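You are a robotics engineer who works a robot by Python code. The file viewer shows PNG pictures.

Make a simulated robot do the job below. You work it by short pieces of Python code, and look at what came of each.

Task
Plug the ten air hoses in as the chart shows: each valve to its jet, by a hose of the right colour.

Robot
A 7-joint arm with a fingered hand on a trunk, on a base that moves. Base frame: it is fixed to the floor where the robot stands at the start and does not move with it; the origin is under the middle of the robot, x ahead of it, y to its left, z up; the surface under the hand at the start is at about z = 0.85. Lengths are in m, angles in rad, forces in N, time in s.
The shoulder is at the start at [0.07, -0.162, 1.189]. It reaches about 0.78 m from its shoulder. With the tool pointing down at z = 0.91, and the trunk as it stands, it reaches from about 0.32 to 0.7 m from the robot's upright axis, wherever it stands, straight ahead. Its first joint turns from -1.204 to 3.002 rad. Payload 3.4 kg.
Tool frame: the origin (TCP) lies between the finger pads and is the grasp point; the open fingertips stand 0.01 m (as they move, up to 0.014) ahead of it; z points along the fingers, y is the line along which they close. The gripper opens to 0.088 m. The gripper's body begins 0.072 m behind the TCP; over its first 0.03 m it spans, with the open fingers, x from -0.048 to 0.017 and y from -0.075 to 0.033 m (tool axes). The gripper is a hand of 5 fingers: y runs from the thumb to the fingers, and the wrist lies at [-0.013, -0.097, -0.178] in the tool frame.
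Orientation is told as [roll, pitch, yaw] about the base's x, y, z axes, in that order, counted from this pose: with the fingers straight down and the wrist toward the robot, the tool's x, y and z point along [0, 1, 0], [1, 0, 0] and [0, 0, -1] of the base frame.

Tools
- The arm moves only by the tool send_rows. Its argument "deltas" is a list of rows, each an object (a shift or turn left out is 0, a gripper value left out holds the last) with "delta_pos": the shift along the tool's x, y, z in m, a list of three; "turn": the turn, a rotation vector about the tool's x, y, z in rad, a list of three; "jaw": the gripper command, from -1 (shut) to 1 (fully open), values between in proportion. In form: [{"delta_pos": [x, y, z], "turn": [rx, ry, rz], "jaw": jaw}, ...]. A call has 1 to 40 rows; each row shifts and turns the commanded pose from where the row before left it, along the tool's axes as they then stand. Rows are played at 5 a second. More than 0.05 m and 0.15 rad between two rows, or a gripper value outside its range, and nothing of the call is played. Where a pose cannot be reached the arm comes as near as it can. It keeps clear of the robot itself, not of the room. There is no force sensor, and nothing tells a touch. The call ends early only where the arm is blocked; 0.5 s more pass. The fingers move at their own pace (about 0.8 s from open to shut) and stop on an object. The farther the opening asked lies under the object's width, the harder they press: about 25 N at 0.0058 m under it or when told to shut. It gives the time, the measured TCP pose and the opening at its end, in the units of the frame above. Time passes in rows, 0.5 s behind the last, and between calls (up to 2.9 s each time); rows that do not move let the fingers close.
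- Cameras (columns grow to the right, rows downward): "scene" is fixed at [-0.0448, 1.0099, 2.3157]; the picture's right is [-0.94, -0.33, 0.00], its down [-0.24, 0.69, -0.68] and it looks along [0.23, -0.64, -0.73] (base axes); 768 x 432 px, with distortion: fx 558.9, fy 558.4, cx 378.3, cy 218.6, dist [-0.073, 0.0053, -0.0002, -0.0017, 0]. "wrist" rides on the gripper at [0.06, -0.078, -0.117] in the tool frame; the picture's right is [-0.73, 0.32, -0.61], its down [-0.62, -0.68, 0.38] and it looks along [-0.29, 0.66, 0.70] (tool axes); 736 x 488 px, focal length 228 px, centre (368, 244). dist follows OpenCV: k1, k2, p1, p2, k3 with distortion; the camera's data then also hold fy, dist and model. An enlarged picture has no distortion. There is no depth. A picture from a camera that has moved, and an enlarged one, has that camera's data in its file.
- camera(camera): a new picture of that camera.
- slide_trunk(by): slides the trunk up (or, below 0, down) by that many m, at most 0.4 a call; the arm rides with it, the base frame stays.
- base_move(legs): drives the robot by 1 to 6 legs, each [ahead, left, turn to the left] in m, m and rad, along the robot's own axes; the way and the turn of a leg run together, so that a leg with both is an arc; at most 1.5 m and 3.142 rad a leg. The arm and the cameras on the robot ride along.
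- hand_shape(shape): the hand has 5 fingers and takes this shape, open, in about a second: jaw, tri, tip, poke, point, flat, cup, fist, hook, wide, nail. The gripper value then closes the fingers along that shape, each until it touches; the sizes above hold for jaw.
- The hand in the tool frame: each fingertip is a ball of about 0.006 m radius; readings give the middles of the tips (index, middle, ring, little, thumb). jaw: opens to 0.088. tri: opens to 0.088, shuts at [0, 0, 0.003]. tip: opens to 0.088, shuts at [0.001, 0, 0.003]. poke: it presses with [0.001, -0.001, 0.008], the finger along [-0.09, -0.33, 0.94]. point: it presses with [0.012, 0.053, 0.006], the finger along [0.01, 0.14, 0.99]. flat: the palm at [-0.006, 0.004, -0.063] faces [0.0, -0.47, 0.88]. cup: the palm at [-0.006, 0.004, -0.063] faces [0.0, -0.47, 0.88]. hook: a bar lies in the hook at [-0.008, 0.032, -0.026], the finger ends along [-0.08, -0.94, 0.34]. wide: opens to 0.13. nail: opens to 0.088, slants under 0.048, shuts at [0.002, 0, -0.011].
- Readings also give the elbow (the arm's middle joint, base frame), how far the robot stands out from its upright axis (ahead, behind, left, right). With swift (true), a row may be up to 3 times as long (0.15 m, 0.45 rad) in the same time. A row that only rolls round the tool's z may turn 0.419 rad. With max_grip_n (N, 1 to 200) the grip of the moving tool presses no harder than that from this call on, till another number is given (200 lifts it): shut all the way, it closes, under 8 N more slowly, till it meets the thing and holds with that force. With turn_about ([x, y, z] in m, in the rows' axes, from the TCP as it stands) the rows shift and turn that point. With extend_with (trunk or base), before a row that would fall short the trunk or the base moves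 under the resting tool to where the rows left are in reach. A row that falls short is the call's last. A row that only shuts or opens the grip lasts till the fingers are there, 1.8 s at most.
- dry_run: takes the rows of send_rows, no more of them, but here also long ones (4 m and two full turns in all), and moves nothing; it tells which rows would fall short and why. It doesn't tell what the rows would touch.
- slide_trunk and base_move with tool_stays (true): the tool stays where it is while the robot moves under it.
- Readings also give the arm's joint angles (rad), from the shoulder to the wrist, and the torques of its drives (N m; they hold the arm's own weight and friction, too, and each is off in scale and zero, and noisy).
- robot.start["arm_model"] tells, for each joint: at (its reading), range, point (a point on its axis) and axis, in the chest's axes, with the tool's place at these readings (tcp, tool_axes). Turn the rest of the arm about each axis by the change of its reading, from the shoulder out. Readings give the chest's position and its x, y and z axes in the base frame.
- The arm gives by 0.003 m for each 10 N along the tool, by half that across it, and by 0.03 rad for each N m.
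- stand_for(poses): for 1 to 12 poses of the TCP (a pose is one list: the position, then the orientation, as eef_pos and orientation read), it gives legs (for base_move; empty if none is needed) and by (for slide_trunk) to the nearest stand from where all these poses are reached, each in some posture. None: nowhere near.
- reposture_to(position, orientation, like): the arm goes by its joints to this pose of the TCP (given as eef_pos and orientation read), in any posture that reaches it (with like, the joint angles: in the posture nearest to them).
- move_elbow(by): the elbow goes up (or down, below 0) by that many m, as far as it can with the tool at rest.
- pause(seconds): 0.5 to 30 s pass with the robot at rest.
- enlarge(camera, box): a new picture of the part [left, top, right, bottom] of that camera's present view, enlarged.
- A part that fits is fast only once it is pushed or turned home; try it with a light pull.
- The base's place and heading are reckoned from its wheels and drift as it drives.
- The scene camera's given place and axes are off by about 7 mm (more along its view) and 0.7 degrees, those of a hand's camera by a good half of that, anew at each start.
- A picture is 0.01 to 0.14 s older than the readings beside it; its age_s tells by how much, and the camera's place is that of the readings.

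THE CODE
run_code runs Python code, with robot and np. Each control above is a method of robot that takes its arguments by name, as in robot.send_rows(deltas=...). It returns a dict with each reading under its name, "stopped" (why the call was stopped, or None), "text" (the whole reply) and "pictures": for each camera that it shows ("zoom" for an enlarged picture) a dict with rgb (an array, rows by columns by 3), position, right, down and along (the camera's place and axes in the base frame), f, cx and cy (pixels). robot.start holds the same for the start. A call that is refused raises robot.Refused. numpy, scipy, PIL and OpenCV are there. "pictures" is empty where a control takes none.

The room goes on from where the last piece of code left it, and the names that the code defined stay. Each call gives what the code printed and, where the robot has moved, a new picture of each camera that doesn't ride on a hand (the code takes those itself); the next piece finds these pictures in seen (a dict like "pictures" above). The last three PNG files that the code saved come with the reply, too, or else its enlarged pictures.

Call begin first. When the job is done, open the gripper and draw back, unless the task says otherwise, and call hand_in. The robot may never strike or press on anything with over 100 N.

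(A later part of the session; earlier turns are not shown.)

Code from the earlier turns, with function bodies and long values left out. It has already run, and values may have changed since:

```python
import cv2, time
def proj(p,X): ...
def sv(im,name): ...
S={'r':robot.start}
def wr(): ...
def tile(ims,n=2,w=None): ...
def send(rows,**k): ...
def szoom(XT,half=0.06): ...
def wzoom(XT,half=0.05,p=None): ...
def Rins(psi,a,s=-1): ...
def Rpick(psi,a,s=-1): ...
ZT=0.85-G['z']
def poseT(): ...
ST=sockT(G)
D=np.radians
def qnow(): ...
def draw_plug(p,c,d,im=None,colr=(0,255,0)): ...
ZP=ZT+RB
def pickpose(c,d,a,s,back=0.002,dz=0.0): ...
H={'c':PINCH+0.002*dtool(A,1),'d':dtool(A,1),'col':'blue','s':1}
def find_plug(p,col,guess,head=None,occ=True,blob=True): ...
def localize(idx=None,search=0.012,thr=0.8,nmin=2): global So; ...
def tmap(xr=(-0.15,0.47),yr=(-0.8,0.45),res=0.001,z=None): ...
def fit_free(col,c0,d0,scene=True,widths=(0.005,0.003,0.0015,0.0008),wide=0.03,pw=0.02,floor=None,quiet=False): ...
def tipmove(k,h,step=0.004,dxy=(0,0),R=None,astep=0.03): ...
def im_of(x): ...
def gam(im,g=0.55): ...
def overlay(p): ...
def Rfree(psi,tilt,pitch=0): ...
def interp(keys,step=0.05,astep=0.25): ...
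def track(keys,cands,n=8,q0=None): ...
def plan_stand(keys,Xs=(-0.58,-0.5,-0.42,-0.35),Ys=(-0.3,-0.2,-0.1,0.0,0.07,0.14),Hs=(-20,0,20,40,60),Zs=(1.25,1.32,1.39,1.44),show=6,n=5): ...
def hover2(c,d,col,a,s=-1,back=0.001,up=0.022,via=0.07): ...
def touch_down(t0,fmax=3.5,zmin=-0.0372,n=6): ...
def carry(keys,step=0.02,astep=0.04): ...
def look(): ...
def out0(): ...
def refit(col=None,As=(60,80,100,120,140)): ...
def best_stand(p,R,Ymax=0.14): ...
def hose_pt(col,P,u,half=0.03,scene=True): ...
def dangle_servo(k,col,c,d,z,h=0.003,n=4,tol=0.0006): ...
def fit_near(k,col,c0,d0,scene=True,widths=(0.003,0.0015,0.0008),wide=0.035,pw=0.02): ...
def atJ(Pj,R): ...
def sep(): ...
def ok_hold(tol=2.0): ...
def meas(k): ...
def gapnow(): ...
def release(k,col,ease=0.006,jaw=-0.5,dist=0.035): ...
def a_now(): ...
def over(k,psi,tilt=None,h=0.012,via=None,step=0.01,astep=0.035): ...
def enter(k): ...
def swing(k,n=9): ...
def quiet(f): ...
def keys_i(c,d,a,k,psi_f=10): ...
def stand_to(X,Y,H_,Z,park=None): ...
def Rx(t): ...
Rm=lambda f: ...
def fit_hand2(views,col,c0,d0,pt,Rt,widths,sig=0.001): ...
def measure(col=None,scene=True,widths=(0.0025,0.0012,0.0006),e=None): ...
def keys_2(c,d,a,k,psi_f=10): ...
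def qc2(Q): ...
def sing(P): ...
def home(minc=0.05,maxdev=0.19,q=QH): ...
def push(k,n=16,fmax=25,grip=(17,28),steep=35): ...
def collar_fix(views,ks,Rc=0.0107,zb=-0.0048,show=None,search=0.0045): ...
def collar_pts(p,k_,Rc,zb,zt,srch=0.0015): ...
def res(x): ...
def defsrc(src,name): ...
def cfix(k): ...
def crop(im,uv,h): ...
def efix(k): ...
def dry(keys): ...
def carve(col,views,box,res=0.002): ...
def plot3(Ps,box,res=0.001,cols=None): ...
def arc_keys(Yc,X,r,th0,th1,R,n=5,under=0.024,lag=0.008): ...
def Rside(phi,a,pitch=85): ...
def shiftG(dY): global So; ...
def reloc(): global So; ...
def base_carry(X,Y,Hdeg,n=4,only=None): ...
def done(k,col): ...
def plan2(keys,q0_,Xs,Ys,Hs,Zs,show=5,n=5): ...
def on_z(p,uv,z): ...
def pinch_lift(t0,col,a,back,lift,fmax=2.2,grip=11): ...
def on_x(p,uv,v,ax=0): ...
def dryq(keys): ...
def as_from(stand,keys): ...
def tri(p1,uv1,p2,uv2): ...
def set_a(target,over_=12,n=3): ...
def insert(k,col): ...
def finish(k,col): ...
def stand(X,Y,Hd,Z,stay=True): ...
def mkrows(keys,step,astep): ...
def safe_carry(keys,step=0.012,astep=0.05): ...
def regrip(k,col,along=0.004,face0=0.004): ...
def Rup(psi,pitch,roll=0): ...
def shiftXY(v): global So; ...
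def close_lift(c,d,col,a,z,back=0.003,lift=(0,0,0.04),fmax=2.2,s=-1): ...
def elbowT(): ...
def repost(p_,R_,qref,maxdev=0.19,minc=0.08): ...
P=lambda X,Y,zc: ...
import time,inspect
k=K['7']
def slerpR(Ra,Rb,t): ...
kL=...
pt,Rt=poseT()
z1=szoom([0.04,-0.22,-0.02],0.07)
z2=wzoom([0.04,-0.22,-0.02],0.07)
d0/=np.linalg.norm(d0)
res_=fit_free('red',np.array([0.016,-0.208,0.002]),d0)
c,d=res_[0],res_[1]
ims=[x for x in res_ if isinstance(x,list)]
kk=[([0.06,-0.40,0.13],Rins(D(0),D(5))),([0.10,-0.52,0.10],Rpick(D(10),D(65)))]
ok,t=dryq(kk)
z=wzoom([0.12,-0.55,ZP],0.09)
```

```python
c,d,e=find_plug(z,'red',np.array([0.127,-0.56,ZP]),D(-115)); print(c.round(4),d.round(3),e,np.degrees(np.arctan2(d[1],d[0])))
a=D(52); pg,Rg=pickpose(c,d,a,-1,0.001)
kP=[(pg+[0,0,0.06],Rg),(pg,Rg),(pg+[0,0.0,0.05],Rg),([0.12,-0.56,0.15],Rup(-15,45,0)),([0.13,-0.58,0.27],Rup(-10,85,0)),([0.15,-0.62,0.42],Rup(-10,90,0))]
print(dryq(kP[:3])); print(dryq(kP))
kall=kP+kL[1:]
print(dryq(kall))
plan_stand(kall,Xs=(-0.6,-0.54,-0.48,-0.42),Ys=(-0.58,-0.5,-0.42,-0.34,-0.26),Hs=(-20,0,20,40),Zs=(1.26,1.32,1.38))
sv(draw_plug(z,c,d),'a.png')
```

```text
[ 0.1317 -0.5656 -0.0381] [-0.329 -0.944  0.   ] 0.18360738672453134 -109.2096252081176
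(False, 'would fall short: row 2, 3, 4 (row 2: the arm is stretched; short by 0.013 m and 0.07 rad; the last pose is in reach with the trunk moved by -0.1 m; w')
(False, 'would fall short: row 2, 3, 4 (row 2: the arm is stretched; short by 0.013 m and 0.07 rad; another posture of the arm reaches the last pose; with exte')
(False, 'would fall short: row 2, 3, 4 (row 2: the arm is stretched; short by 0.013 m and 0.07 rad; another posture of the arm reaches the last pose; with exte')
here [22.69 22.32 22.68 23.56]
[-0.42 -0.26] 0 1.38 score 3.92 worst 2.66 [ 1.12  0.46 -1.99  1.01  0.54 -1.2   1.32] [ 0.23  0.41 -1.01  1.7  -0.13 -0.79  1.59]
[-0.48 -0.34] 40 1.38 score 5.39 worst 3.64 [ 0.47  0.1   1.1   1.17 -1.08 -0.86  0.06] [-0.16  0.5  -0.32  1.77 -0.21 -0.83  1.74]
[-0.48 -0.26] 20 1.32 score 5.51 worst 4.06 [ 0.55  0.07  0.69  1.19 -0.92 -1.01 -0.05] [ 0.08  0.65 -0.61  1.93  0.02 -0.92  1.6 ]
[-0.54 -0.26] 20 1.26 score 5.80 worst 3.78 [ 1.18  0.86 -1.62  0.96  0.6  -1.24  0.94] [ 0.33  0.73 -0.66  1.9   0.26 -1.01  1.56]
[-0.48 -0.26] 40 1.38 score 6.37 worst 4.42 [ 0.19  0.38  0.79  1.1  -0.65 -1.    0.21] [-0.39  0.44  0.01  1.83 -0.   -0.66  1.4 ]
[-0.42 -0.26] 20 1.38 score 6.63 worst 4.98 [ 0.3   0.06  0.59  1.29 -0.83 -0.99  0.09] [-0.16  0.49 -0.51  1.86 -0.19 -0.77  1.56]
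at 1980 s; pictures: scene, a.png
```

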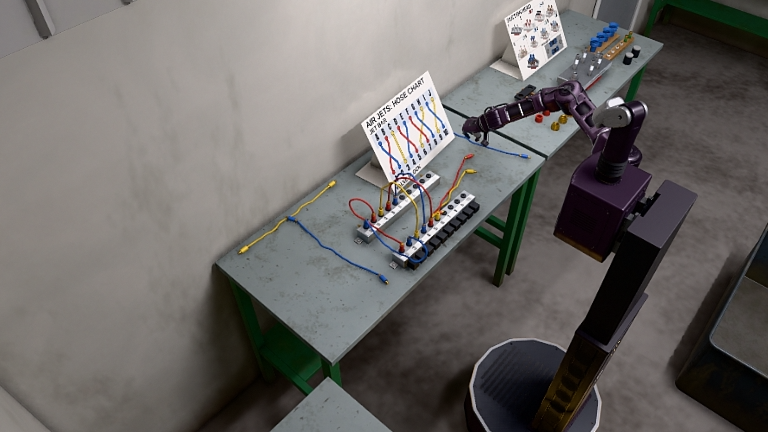

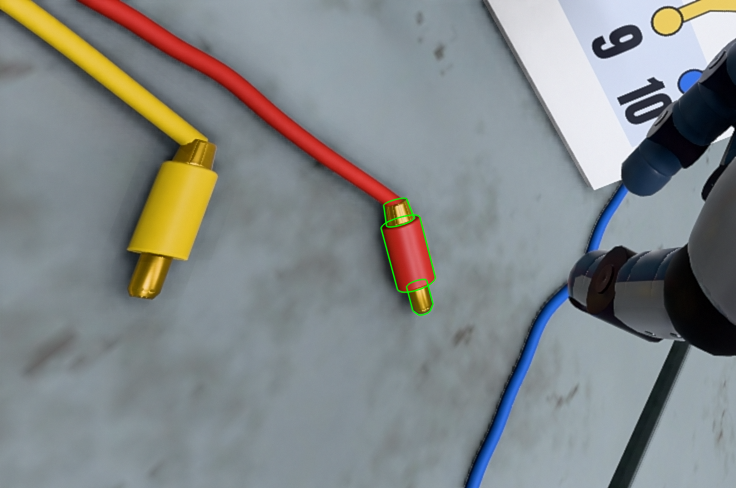

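```python
safe_carry([([0.07,-0.42,0.13],Rins(D(5),D(5)))],step=0.025,astep=0.1)
stand(-0.43,-0.26,0,1.37,stay=True)
p=localize(search=0.015)
print(dryq(kP[:3])); print(dryq(kP)); print(dryq(kall))
sv(overlay(p),'a.png')
```

```text
base [-0.4291 -0.2643 -0.0064] None
chest 1.371 [ 1.39  0.88 -1.95  1.9   0.56 -0.82  1.46] [ 0.072 -0.419  0.13 ]
localized ['8', 'F', 'G', 'H', 'I', 'J'] res 0.01 shift [-0.5 -1.5 -0.5] turn [-0.9  0.5  0.7]
(True, 'every row is in reach')
(True, 'every row is in reach')
(True, 'every row is in reach')
at 1986 s; pictures: scene, a.png
```

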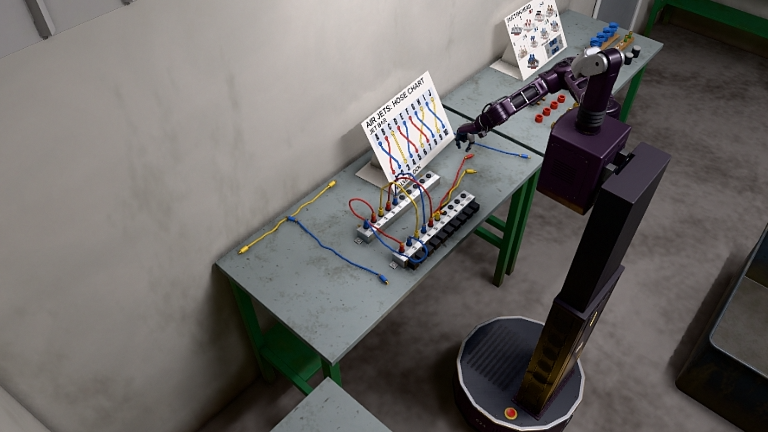

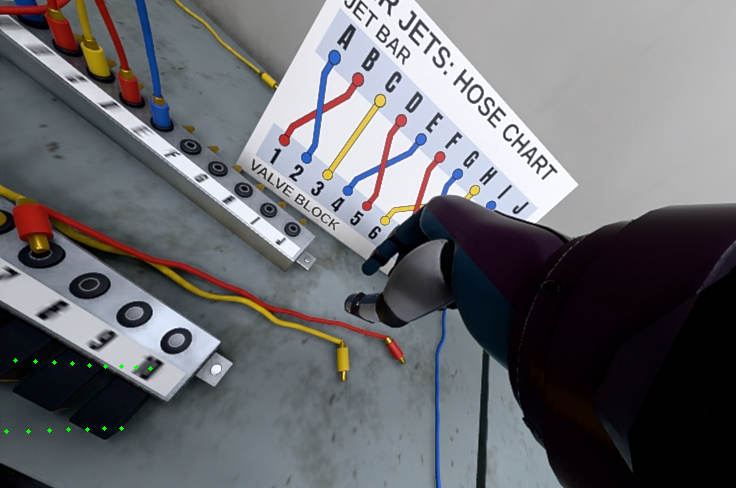

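```python
col='red'
c,d,z=hover2(c,d,col,a,s=-1,back=0.001)
sv(tile([draw_plug(z,c,d),szoom(c,0.12)['rgb']],2,800),'a.png')
```

```text
plug [ 0.1305 -0.5629 -0.0381] [-0.326 -0.945  0.   ] 0.18 q [ 1.06  0.31 -2.06  0.74  0.61 -1.07  1.3 ]
at 1990 s; pictures: scene, a.png
```

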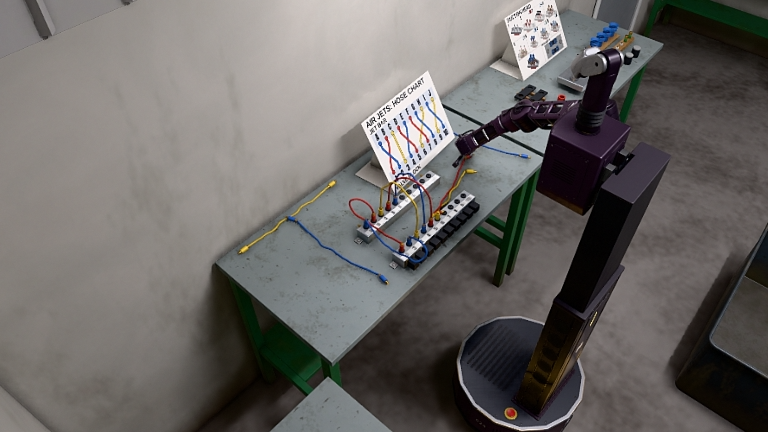

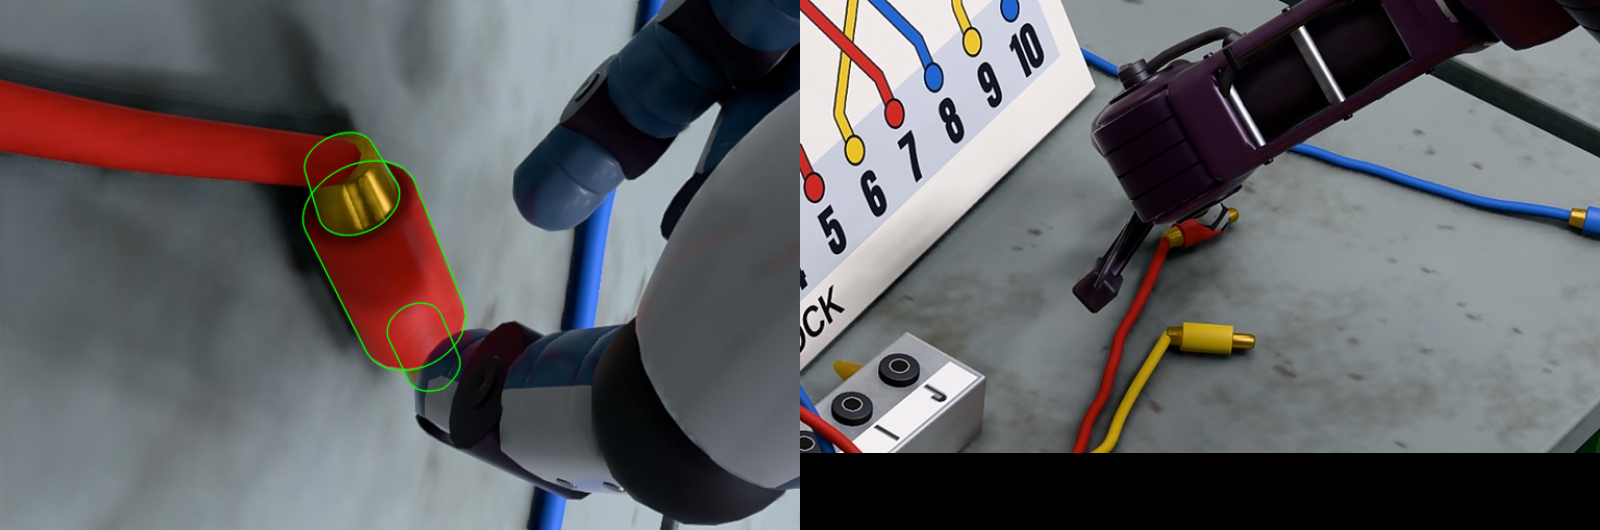

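```python
close_lift(c,d,col,a,z,back=0.001,lift=(0.003,-0.003,0.03))
send([{'jaw':-1}],max_grip_n=15)
kk=[([0.15,-0.575,0.10],Rup(-15,40,-15)),([0.165,-0.585,0.17],Rup(-10,80,0))]
ok,t=dryq(kk); print(ok,t)
if ok: safe_carry(kk,step=0.012,astep=0.06)
look(); print(out0(),qnow().round(2))
sv(tile([szoom([0.08,-0.36,0.03],0.24)['rgb'],H['ims'][0]],2,850),'a.png')
```

```text
z -0.0325 fz -0.2
 z -0.0352 fz 0.0
 z -0.0357 fz 1.4
 z -0.0367 fz 2.3
[[-0.6, 11.0, 2.6], [-6.5, -2.3, -40.8], [-0.4, -12.1, 2.0]]
plug [ 0.1371 -0.5665 -0.0064] [-0.32 -0.95  0.03] err 0.22 | tool [-0.7 -0.1  3.1] [-0.81  0.01  0.59] a 54 out -0.1 along 1.2 sh [0. 0. 0.] 
(np.float64(-0.1), np.float64(1.3))
True every row is in reach
plug [ 0.1693 -0.588   0.1678] [ 0.44 -0.89 -0.09] err 0.32 | tool [-0.5  1.   4.4] [-0.81  0.01  0.59] a 54 out 1.1 along 1.8 sh [0. 0. 0.] 
(np.float64(0.4), np.float64(0.4)) [ 0.8   0.76 -1.7   1.08 -1.27 -1.42  2.72]
at 2004 s; pictures: scene, a.png
```

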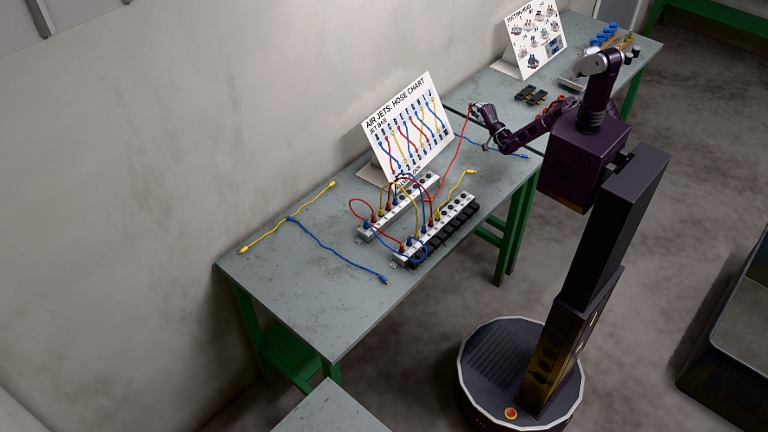

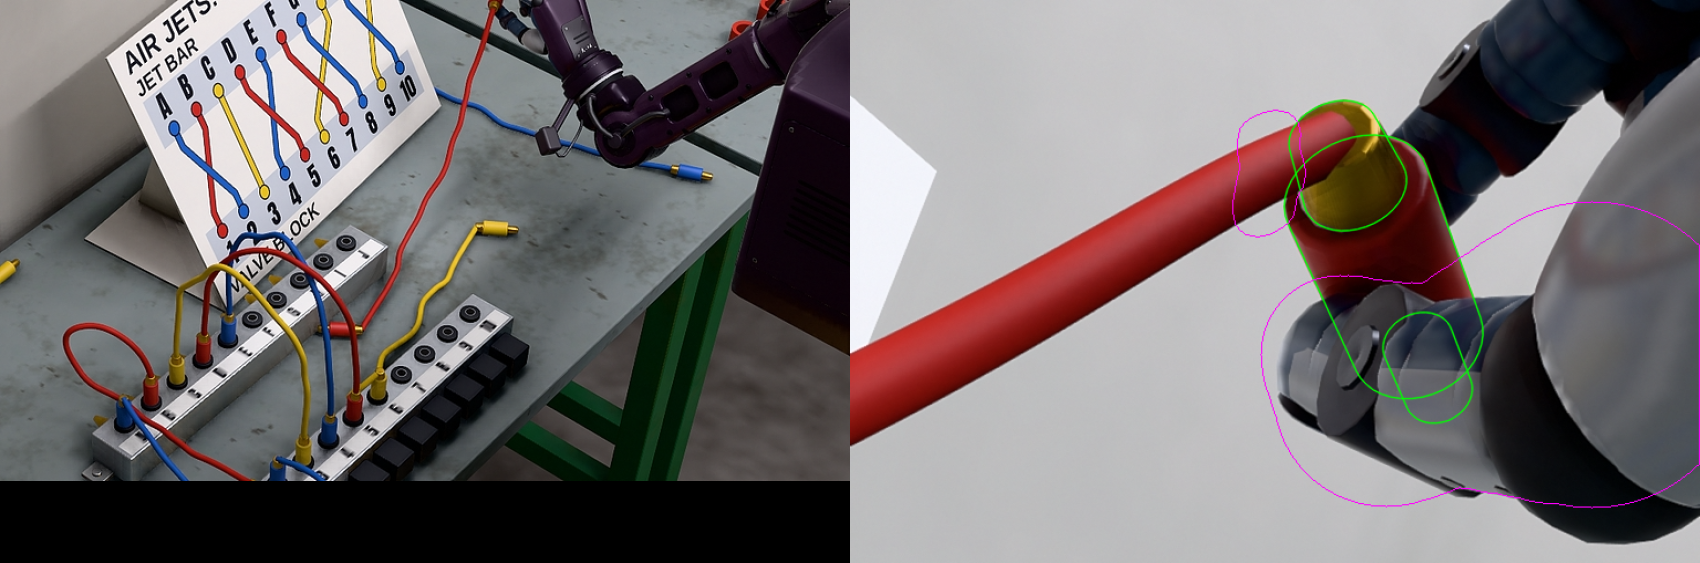

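```python
kk=[([0.12,-0.60,0.27],Rup(-12,88,0)),([0.12,-0.63,0.35],Rup(-14,90,0)),([0.14,-0.64,0.385],Rup(-14,90,0))]
ok,t=dryq(kk); print(ok,t)
if ok: safe_carry(kk,step=0.007,astep=0.05)
robot.pause(seconds=1.5)
look(); print(out0(),qnow().round(2))
z=szoom([0.13,-0.56,-0.01],0.13); im=z['rgb'].copy()
for xy in ((0.15,-0.58),(0.1,-0.58),(0.15,-0.53)):
    u=proj(z,np.array([*xy,ZT])); cv2.circle(im,tuple(int(x) for x in np.ravel(u)),5,(0,255,0),1)
sv(tile([im,H['ims'][0]],2,850),'a.png')
```

```text
True every row is in reach
plug [ 0.1439 -0.6407  0.3853] [ 0.45 -0.89  0.05] err 0.43 | tool [0.9 0.9 4.9] [-0.76  0.06  0.65] a 49 out 2.2 along 1.2 sh [0. 0. 0.] 
(np.float64(1.7), np.float64(-0.1)) [ 0.5   1.14 -0.81  1.72 -1.36 -1.07  2.34]
at 2014 s; pictures: scene, a.png
```

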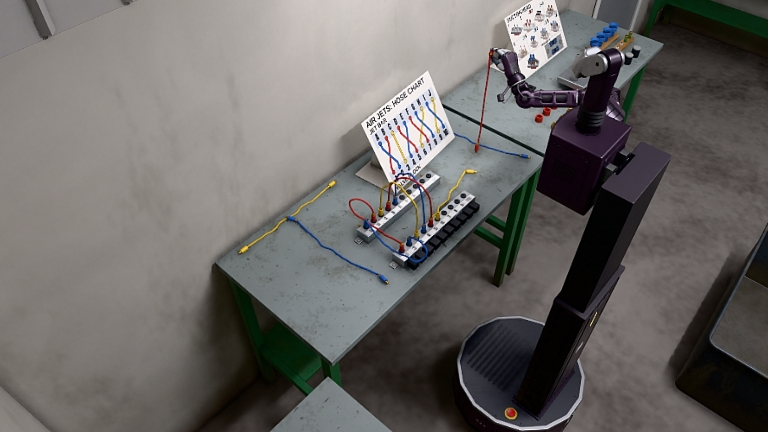

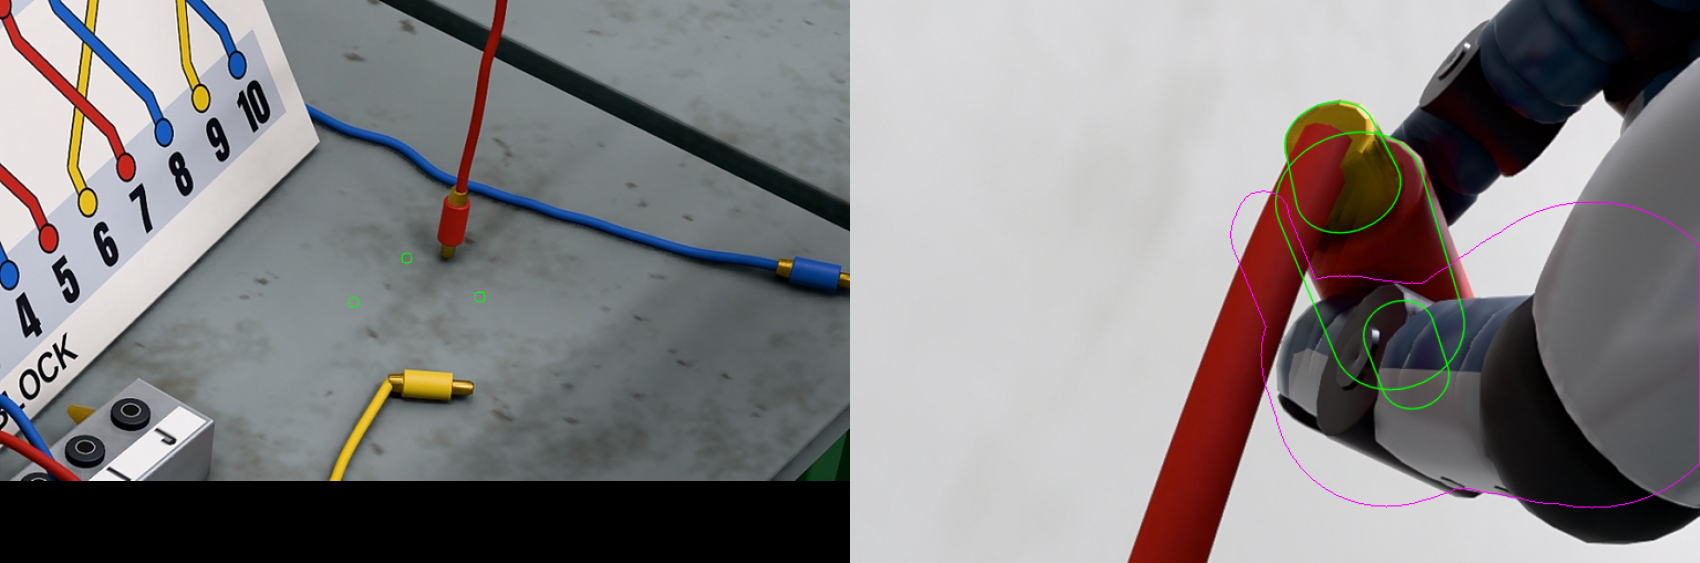

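```python
Rf=Rins(D(-5),D(52))
kL2=[([0.14,-0.60,0.376],Rup(-12,88,0)),([0.135,-0.54,0.35],Rup(-10,82,0)),([0.125,-0.45,0.295],Rup(-5,68,5)),([0.10,-0.35,0.225],slerpR(Rup(-5,65,5),Rf,0.4))]
ok,t=dryq(kL2+[([0.065,-0.27,0.15],slerpR(Rup(-5,65,5),Rf,0.8)),([0.055,-0.235,0.085],Rf),(ST[k]+[0,0,0.02],Rf),(ST[k]+[0,0,0.008],Rins(D(-5),D(32)))]); print(ok,t)
if ok: safe_carry(kL2,step=0.012,astep=0.06)
look(); print(out0(),qnow().round(2),elbowT())
a1=szoom([0.1,-0.45,0.06],0.26)['rgb']
sv(tile([a1,gam(wr()['rgb'])]+H.get('ims',[])[:1],3,650),'a.png')
```

```text
True every row is in reach
plug [ 0.0973 -0.3499  0.2241] [ 0.34 -0.61 -0.72] err 0.33 | tool [-0.5 -0.5  2.9] [-0.85 -0.03  0.53] a 58 out -0.1 along 0.9 sh [0. 0. 0.] 
(np.float64(0.4), np.float64(1.7)) [ 0.49  0.73 -0.99  2.13 -0.45 -1.05  1.69] [-0.232 -0.606  0.269]
at 2024 s; pictures: scene, a.png
```

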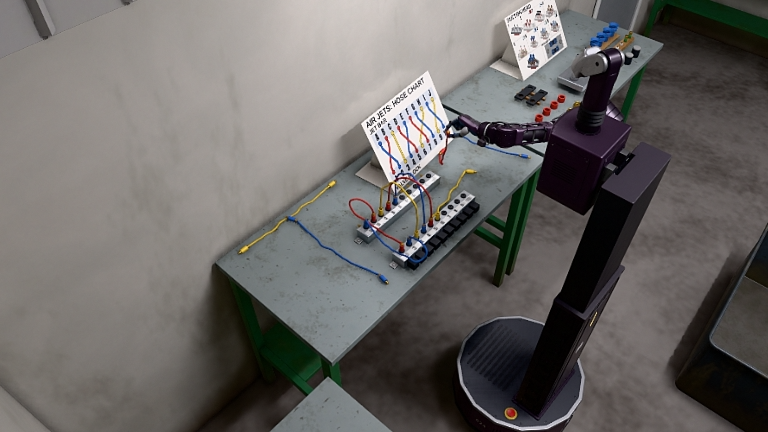

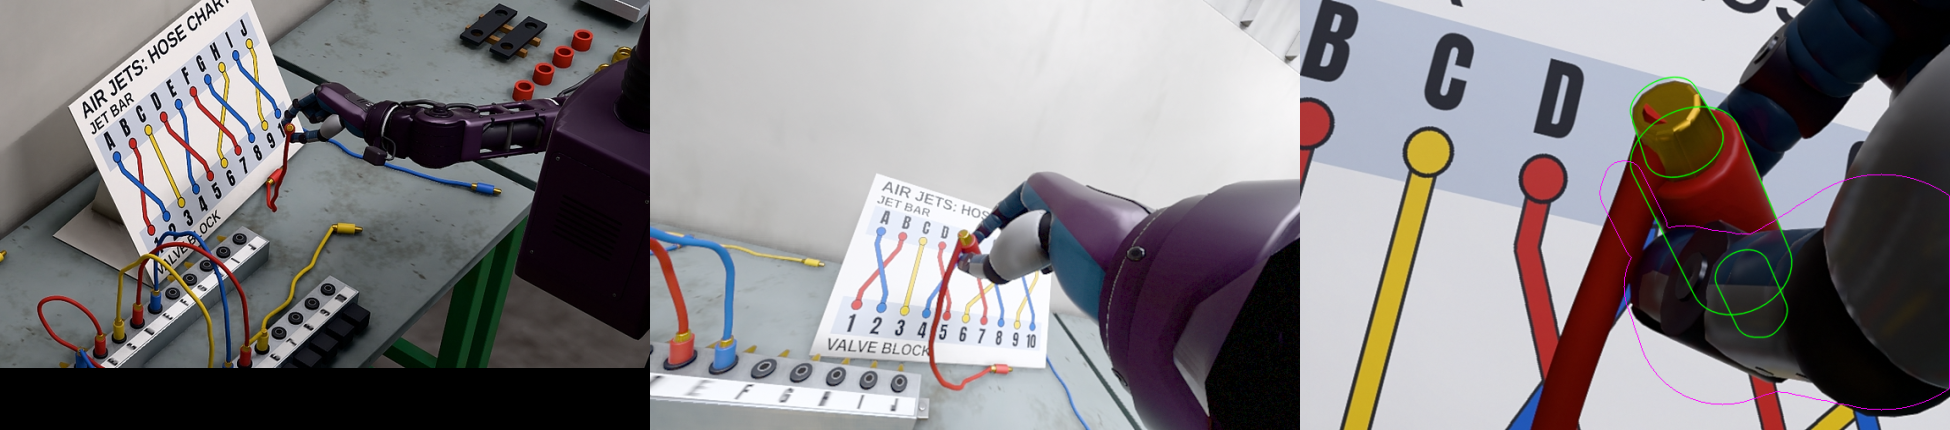

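```python
pt,Rt=poseT()
kk=[([0.0,-0.26,0.195],slerpR(Rt,Rf,0.5))]
ok,t=dryq(kk+[([0.05,-0.235,0.085],Rf)]); print(ok,t)
if ok: safe_carry(kk,step=0.01,astep=0.05)
look(); print(out0(),qnow().round(2),elbowT())
a1=szoom([0.1,-0.40,0.04],0.24)['rgb']
sv(tile([a1,gam(wr()['rgb'])]+H.get('ims',[])[:1],3,650),'a.png')
```

```text
True every row is in reach
plug [ 0.0037 -0.2622  0.1908] [ 0.12 -0.44 -0.89] err 0.31 | tool [-1.6 -0.3  3.6] [-0.89 -0.07  0.44] a 64 out 0.1 along 2.2 sh [0. 0. 0.] 
(np.float64(0.4), np.float64(2.6)) [ 0.4   0.66 -1.07  2.3  -0.26 -1.1   1.74] [-0.248 -0.592  0.24 ]
at 2028 s; pictures: scene, a.png
```

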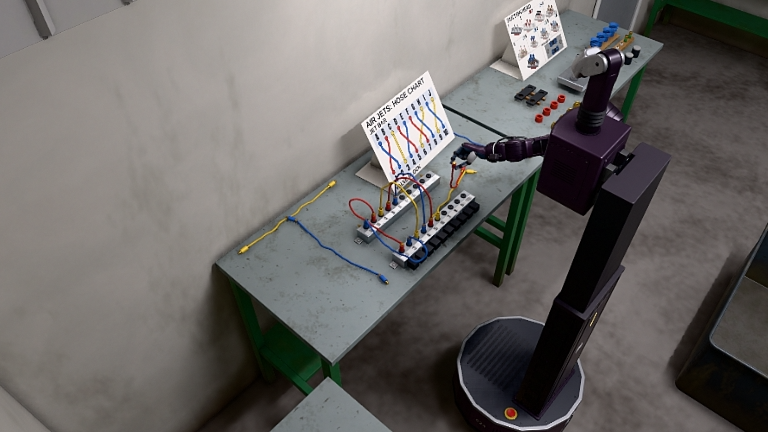

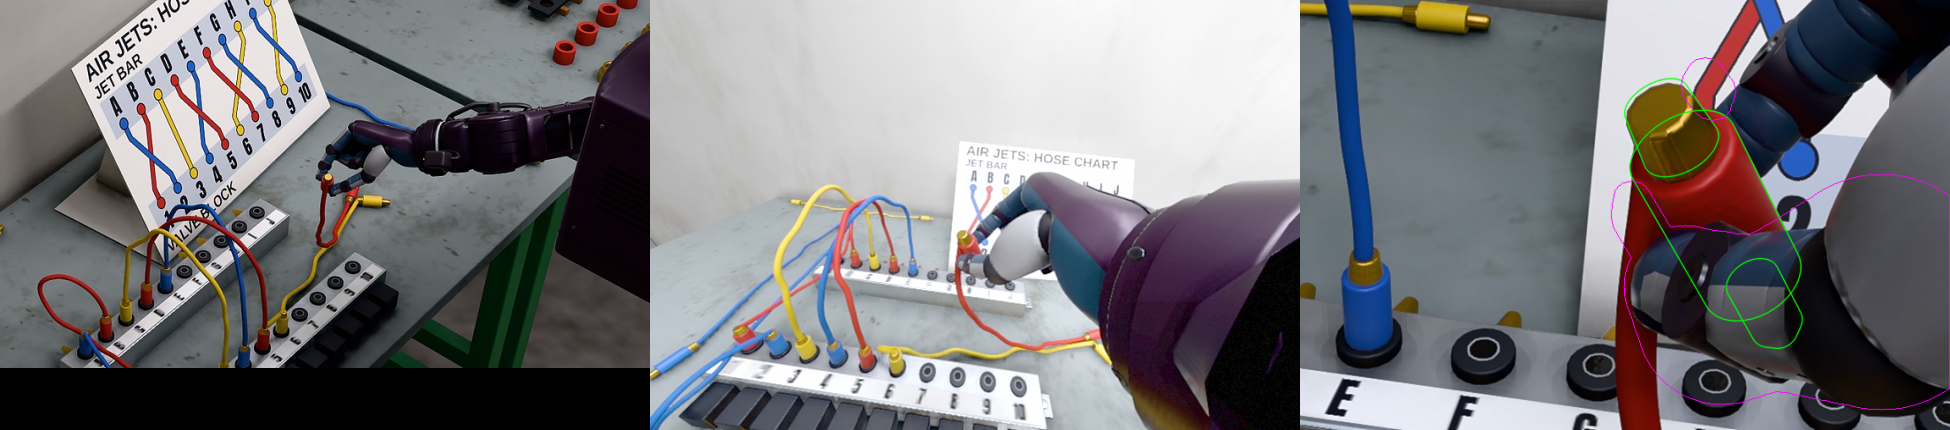

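```python
Rf=Rins(D(-5),D(55))
kk=[([0.035,-0.235,0.13],slerpR(poseT()[1],Rf,0.7)),([0.05,-0.222,0.07],Rf)]
ok,t=dryq(kk+[(ST[k]+[0,0,0.02],Rf),(ST[k]+[0,0,0.008],Rins(D(-5),D(32)))]); print(ok,t)
if ok: safe_carry(kk,step=0.01,astep=0.05)
p=localize(); measure(); print(out0(),qnow().round(2))
pt,Rt=poseT()
sv(tile([szoom(pt+[0,0,-0.03],0.09)['rgb'],gam(wr()['rgb']),H['ims'][0],szoom([0.1,-0.42,0.0],0.2)['rgb']],2,850),'a.png')
```

```text
True every row is in reach
localized ['9', 'F'] res 0.00 shift [-1.5  2.4 -0.2] turn [ 0.1 -0.2 -2.1]
plug [ 0.0513 -0.2201  0.0661] [ 0.02 -0.07 -1.  ] err 0.33 | tool [-0.6  0.4  3.9] [-0.86  0.03  0.51] a 59 out 0.7 along 1.4 sh [ 0.3 -0.3 -0.3] 
(np.float64(0.4), np.float64(0.9)) [ 0.48  0.53 -1.14  1.6   0.09 -0.34  1.82]
at 2032 s; pictures: scene, a.png
```

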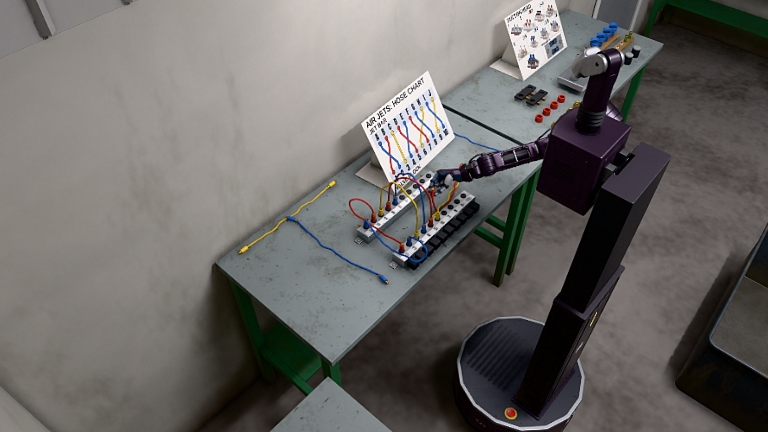

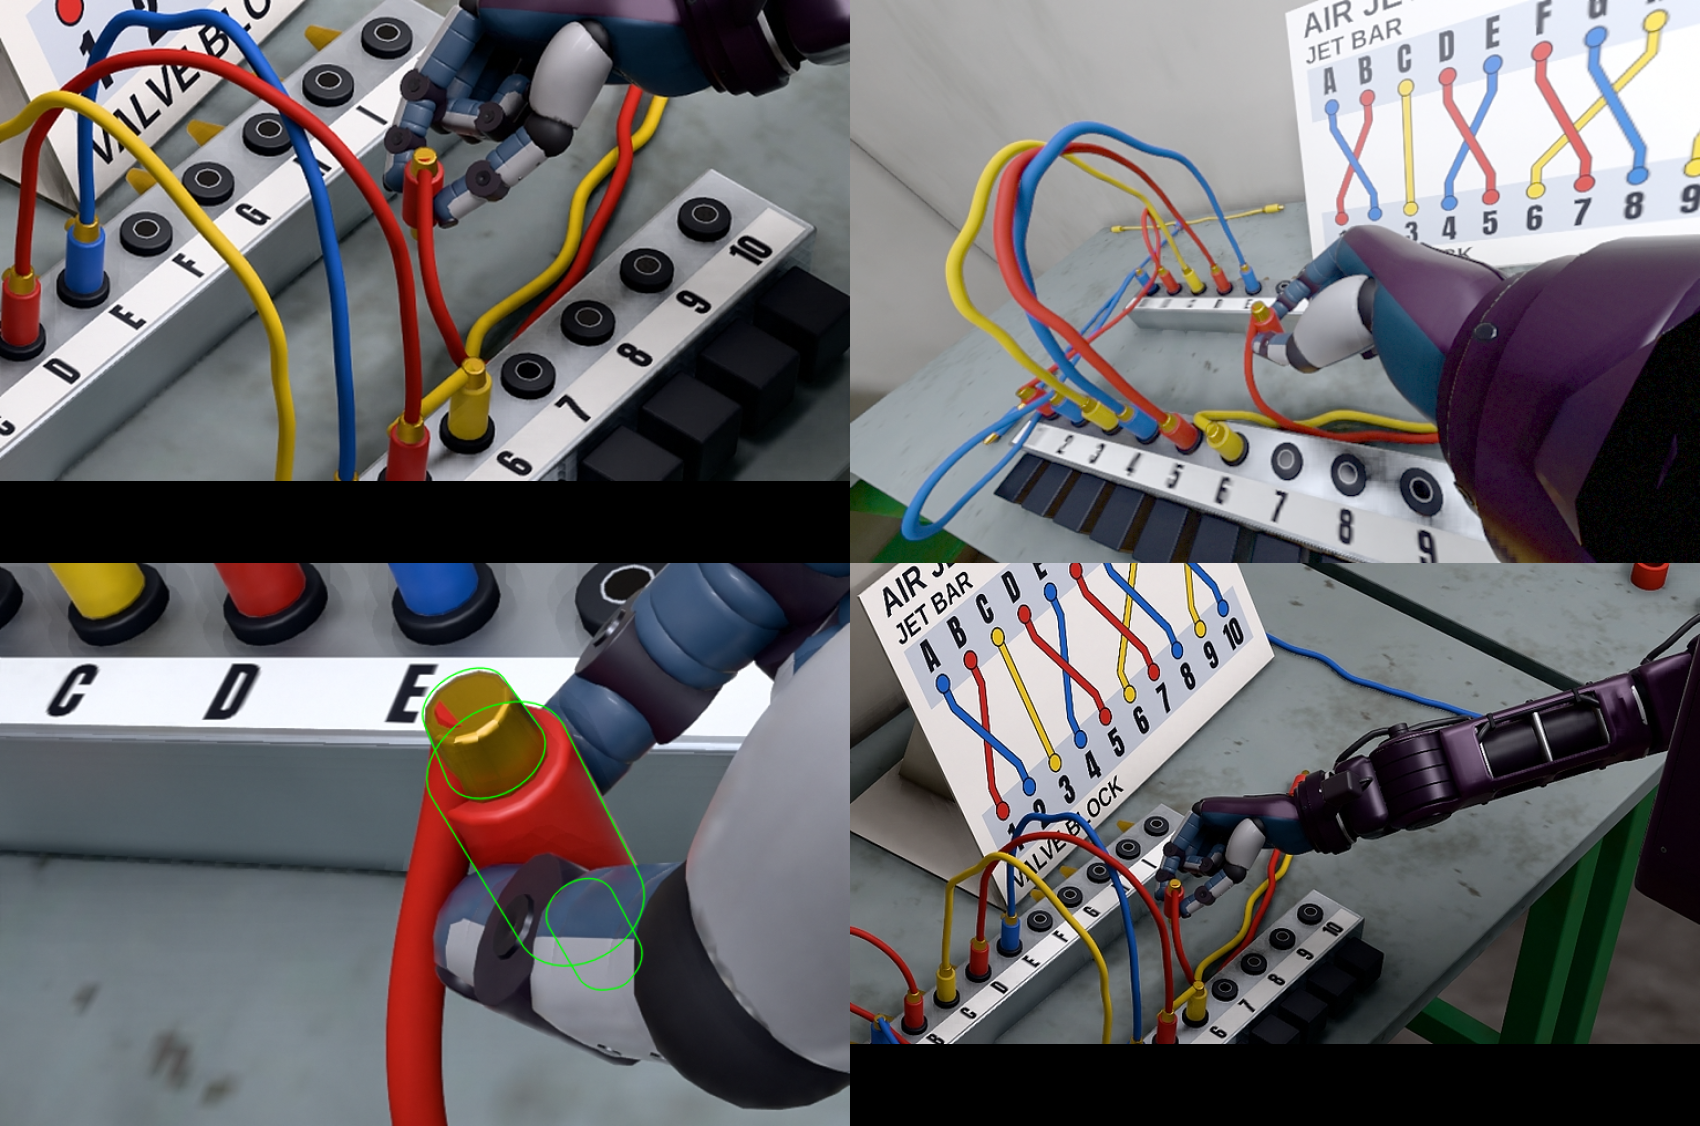

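```python
tipmove(k,0.010,dxy=(0.035,-0.004),step=0.007)
meas(k); z1=szoom(poseT()[0]+[0,0,-0.02],0.06); w1=H['ims'][0]
tipmove(k,0.008,dxy=(0.012,0),step=0.005)
meas(k); print(out0())
pt,Rt=poseT()
z2=szoom(pt+[0,0,-0.02],0.06)
sv(tile([z1['rgb'],w1,z2['rgb'],H['ims'][0]],2,800),'a.png')
```

```text
plug [ 0.0339 -0.2266  0.032 ] [ 0.03 -0.03 -1.  ] err 0.29 | tool [-0.8  0.6  4.1] [-0.84  0.04  0.55] a 57 out 0.7 along 1.7 sh [ 0.  -0.1 -0.1] e
   tip ball [34.6 -0.8 10.5] tilt 2.7 gap 19.0 tips [[0.1, 10.7, 2.7], [-0.5, -12.6, 2.2]]
plug [ 0.0113 -0.2271  0.03  ] [ 0.04 -0.06 -1.  ] err 0.28 | tool [-0.7  0.3  3.7] [-0.85  0.04  0.52] a 58 out 0.5 along 1.6 sh [-0.1 -0.4  0. ] e
   tip ball [12.1 -1.9  8.6] tilt 3.9 gap 17.1 tips [[0.1, 10.7, 2.7], [-0.5, -12.6, 2.2]]
(np.float64(0.3), np.float64(1.1))
at 2035 s; pictures: scene, a.png
```

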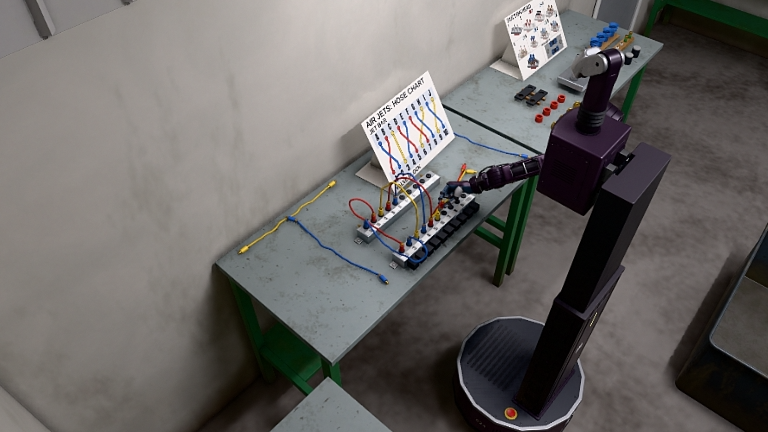

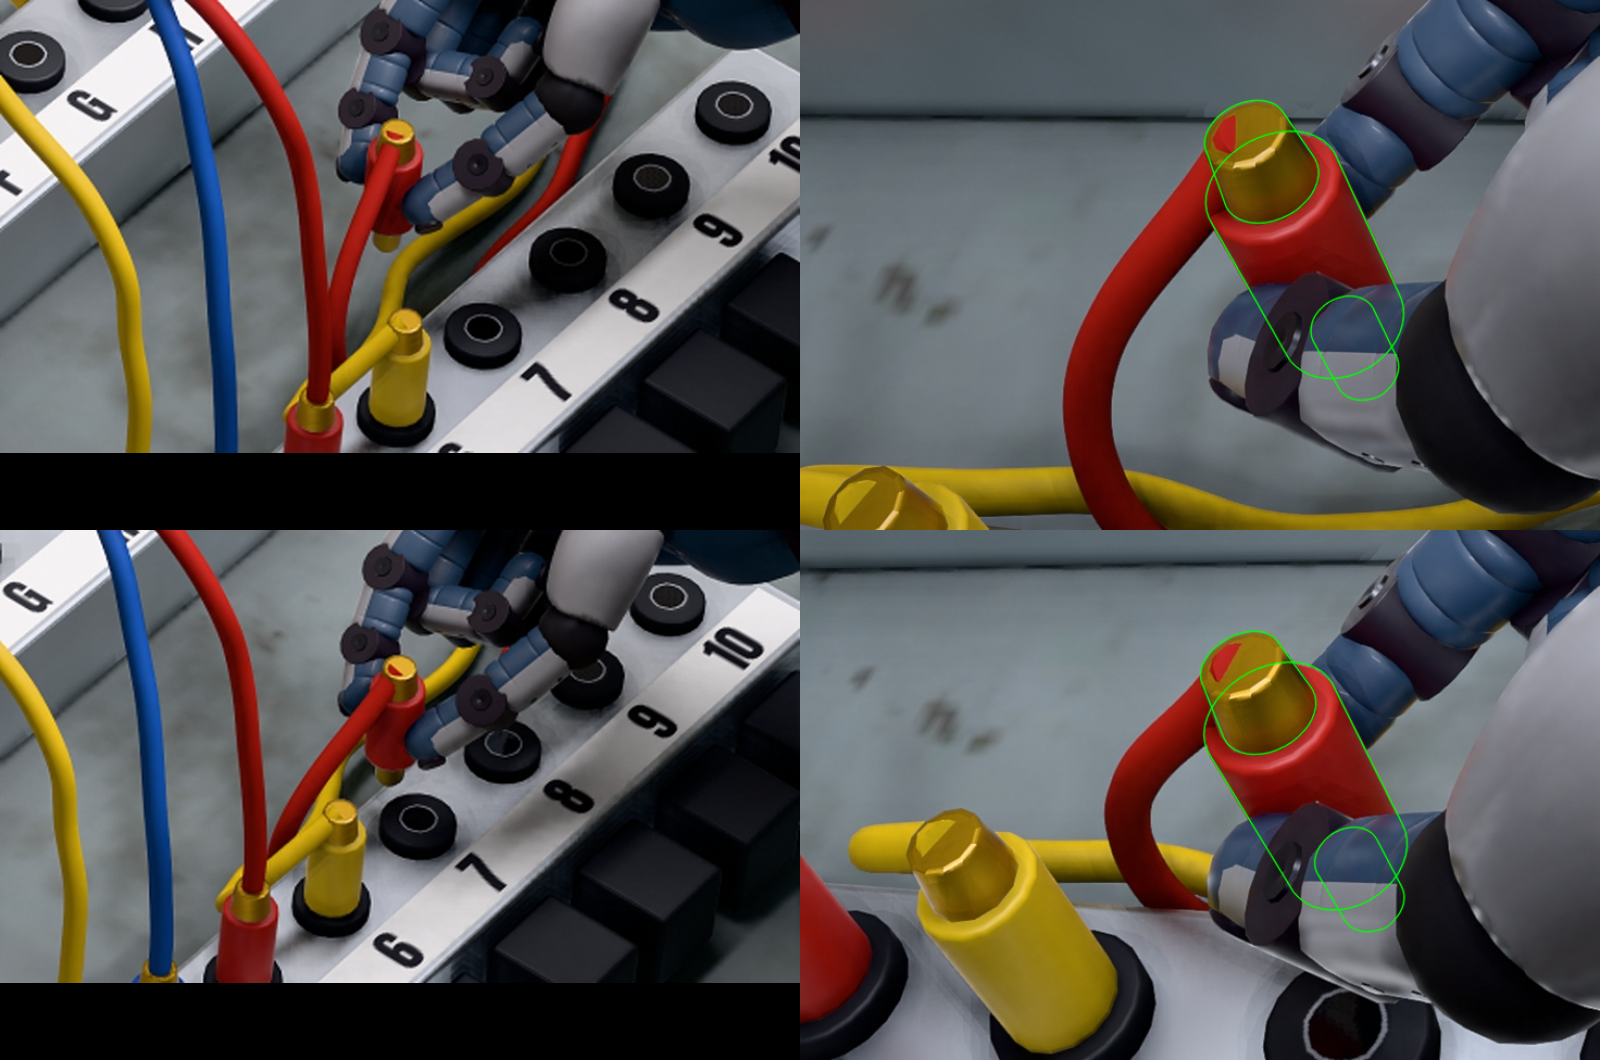

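```python
defsrc('''
def swing(k,n=9):
    for i in range(n):
        tilt=np.arccos(-H['dw'][2]); tp=H['cw']+0.0215*H['dw']-ST[k]; f=fz(S['t0'])
        if np.degrees(tilt)<5: break
        if np.linalg.norm(tp[:2])>0.0045: raise RuntimeError('tip off the hole')
        if out0()[0]>4.2: raise RuntimeError('sliding out')
        v=(ST[k]-H['cw'])[:2]; L=np.linalg.norm(v); v=v/L*min(L,0.0025)
        dz((0.0012*np.tan(tilt) if tilt>0.3 else 0)+(-0.001 if f<3 else (0.0005 if f>7 else 0.0)),dxy=v); meas(k); print('fz %.1f'%fz(S['t0']))
''','swing')
S['h0']=0.0065
ok=insert(k,col); print(ok)
sv(tile(H['ims'][:2],2,800),'a.png')
```

```text
plug [ 0.0002 -0.2255  0.0276] [ 0.04 -0.06 -1.  ] err 0.29 | tool [-0.6  0.3  3.7] [-0.85  0.05  0.52] a 58 out 0.6 along 1.4 sh [ 0.2 -0.2 -0.1] e
   tip ball [ 1.1 -0.3  6.2] tilt 4.1 gap 14.7 tips [[0.1, 10.7, 2.7], [-0.5, -12.6, 2.2]]
plug [-0.0016 -0.224   0.0239] [ 0.04 -0.08 -1.  ] err 0.32 | tool [-0.9  0.3  3.8] [-0.86  0.05  0.51] a 59 out 0.5 along 1.7 sh [-0.1 -0.4 -0.1] e
   tip ball [-0.7  0.8  2.5] tilt 5.1 gap 11.0 tips [[0.1, 10.7, 2.7], [-0.5, -12.6, 2.2]]
fz 0.4
plug [-0.001  -0.2244  0.0229] [ 0.05 -0.08 -1.  ] err 0.31 | tool [-0.7  0.3  3.6] [-0.86  0.05  0.5 ] a 60 out 0.5 along 1.4 sh [ 0.1 -0.2 -0.2] e
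   tip ball [0.  0.2 1.5] tilt 5.5 gap 10.0 tips [[0.1, 10.7, 2.7], [-0.5, -12.6, 2.2]]
fz 0.4
plug [-0.001  -0.225   0.0222] [ 0.05 -0.05 -1.  ] err 0.31 | tool [-0.3  0.3  3.7] [-0.85  0.05  0.53] a 58 out 0.8 along 1.1 sh [ 0.2 -0.3 -0. ] e
   tip ball [-0.   0.3  0.7] tilt 4.1 gap 9.2 tips [[0.1, 10.7, 2.7], [-0.5, -12.6, 2.2]]
fz 3.0
   gap 8.1 top [0.  1.2] [-0.012 -0.021] out 0.2 along 1.3 fz 4.7 tcp z 0.0222 hand 55 err 0.32
   gap 7.0 top [0.3 0.6] [-0.019 -0.008] out 0.5 along 1.1 fz 4.9 tcp z 0.0218 hand 50 err 0.32
   gap 6.1 top [0.2 0.9] [-0.013 -0.018] out 0.3 along 1.0 fz 7.4 tcp z 0.0223 hand 44 err 0.30
   gap 5.9 top [0.2 0.7] [-0.02   0.004] out 0.2 along 0.7 fz 8.9 tcp z 0.0200 hand 38 err 0.31
   gap 5.6 top [0.4 0.6] [-0.021 -0.001] out 0.3 along 0.8 fz 11.3 tcp z 0.0199 hand 35 err 0.31
   gap 4.6 top [ 0.4 -0.1] [-0.02   0.034] out 0.4 along 0.4 fz 14.0 tcp z 0.0185 hand 35 err 0.32
   gap 4.2 top [ 0.3 -0.3] [-0.014  0.038] out 0.4 along 0.3 fz 16.0 tcp z 0.0180 hand 35 err 0.33
   gap 3.9 top [0.1 0. ] [-0.007  0.025] out 0.5 along -0.2 fz 18.7 tcp z 0.0186 hand 35 err 0.31
   gap 1.7 top [-0.1  0.9] [ 0.002 -0.01 ] out 0.6 along -0.2 fz 13.9 tcp z 0.0160 hand 35 err 0.32
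   gap 0.6 top [-0.3  1.2] [ 0.003 -0.017] out 1.0 along -0.4 fz 14.8 tcp z 0.0137 hand 35 err 0.32
True
at 2048 s; pictures: scene, a.png
```

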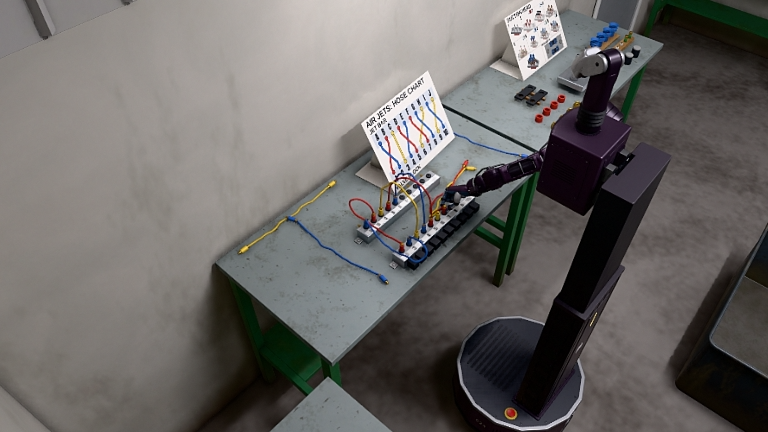

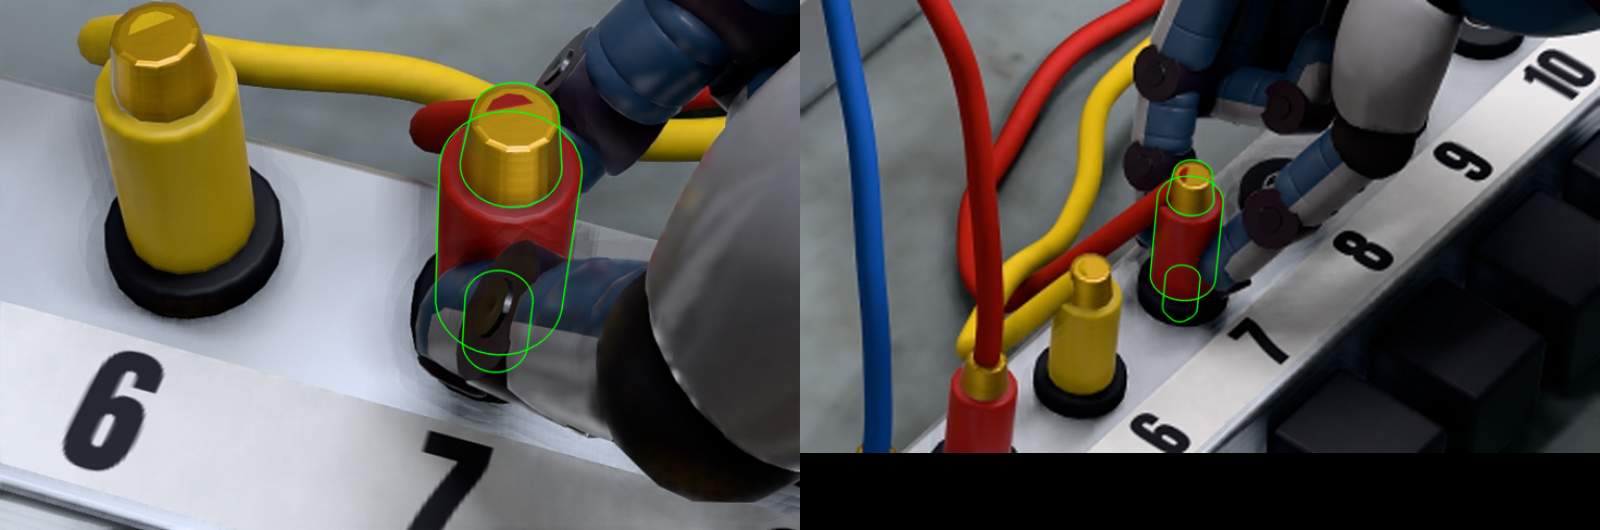

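```python
print(finish(k,col))
done(k,col)
safe_carry([([0.03,-0.33,0.13],Rins(D(0),D(10)))],step=0.02,astep=0.08)
p=localize()
w=wr()
sv(tile([gam(wzoom([0.05,-0.24,-0.02],0.09)['rgb']),gam(wzoom([0.09,-0.45,-0.04],0.12)['rgb']),szoom([0.05,-0.24,-0.02],0.09)['rgb'],tmap(xr=(-0.1,0.3),yr=(-0.75,-0.1))],2,850),'b.png')
```

```text
fz 4.5
7 gap -0.7 mm tilt [1.6 0.3] xy [-0.  -0.1] fit 0.33
7 collar gap -1.1 score 0.87 dx 1
(np.float64(-0.0006588610373402643), np.float64(-0.0011000000000000003))
localized ['F', 'G', 'H', 'I', 'J'] res 0.01 shift [ 0.6 -1.3  0.5] turn [-0.5  0.4  4.2]
at 2054 s; pictures: scene, a.png, b.png
```

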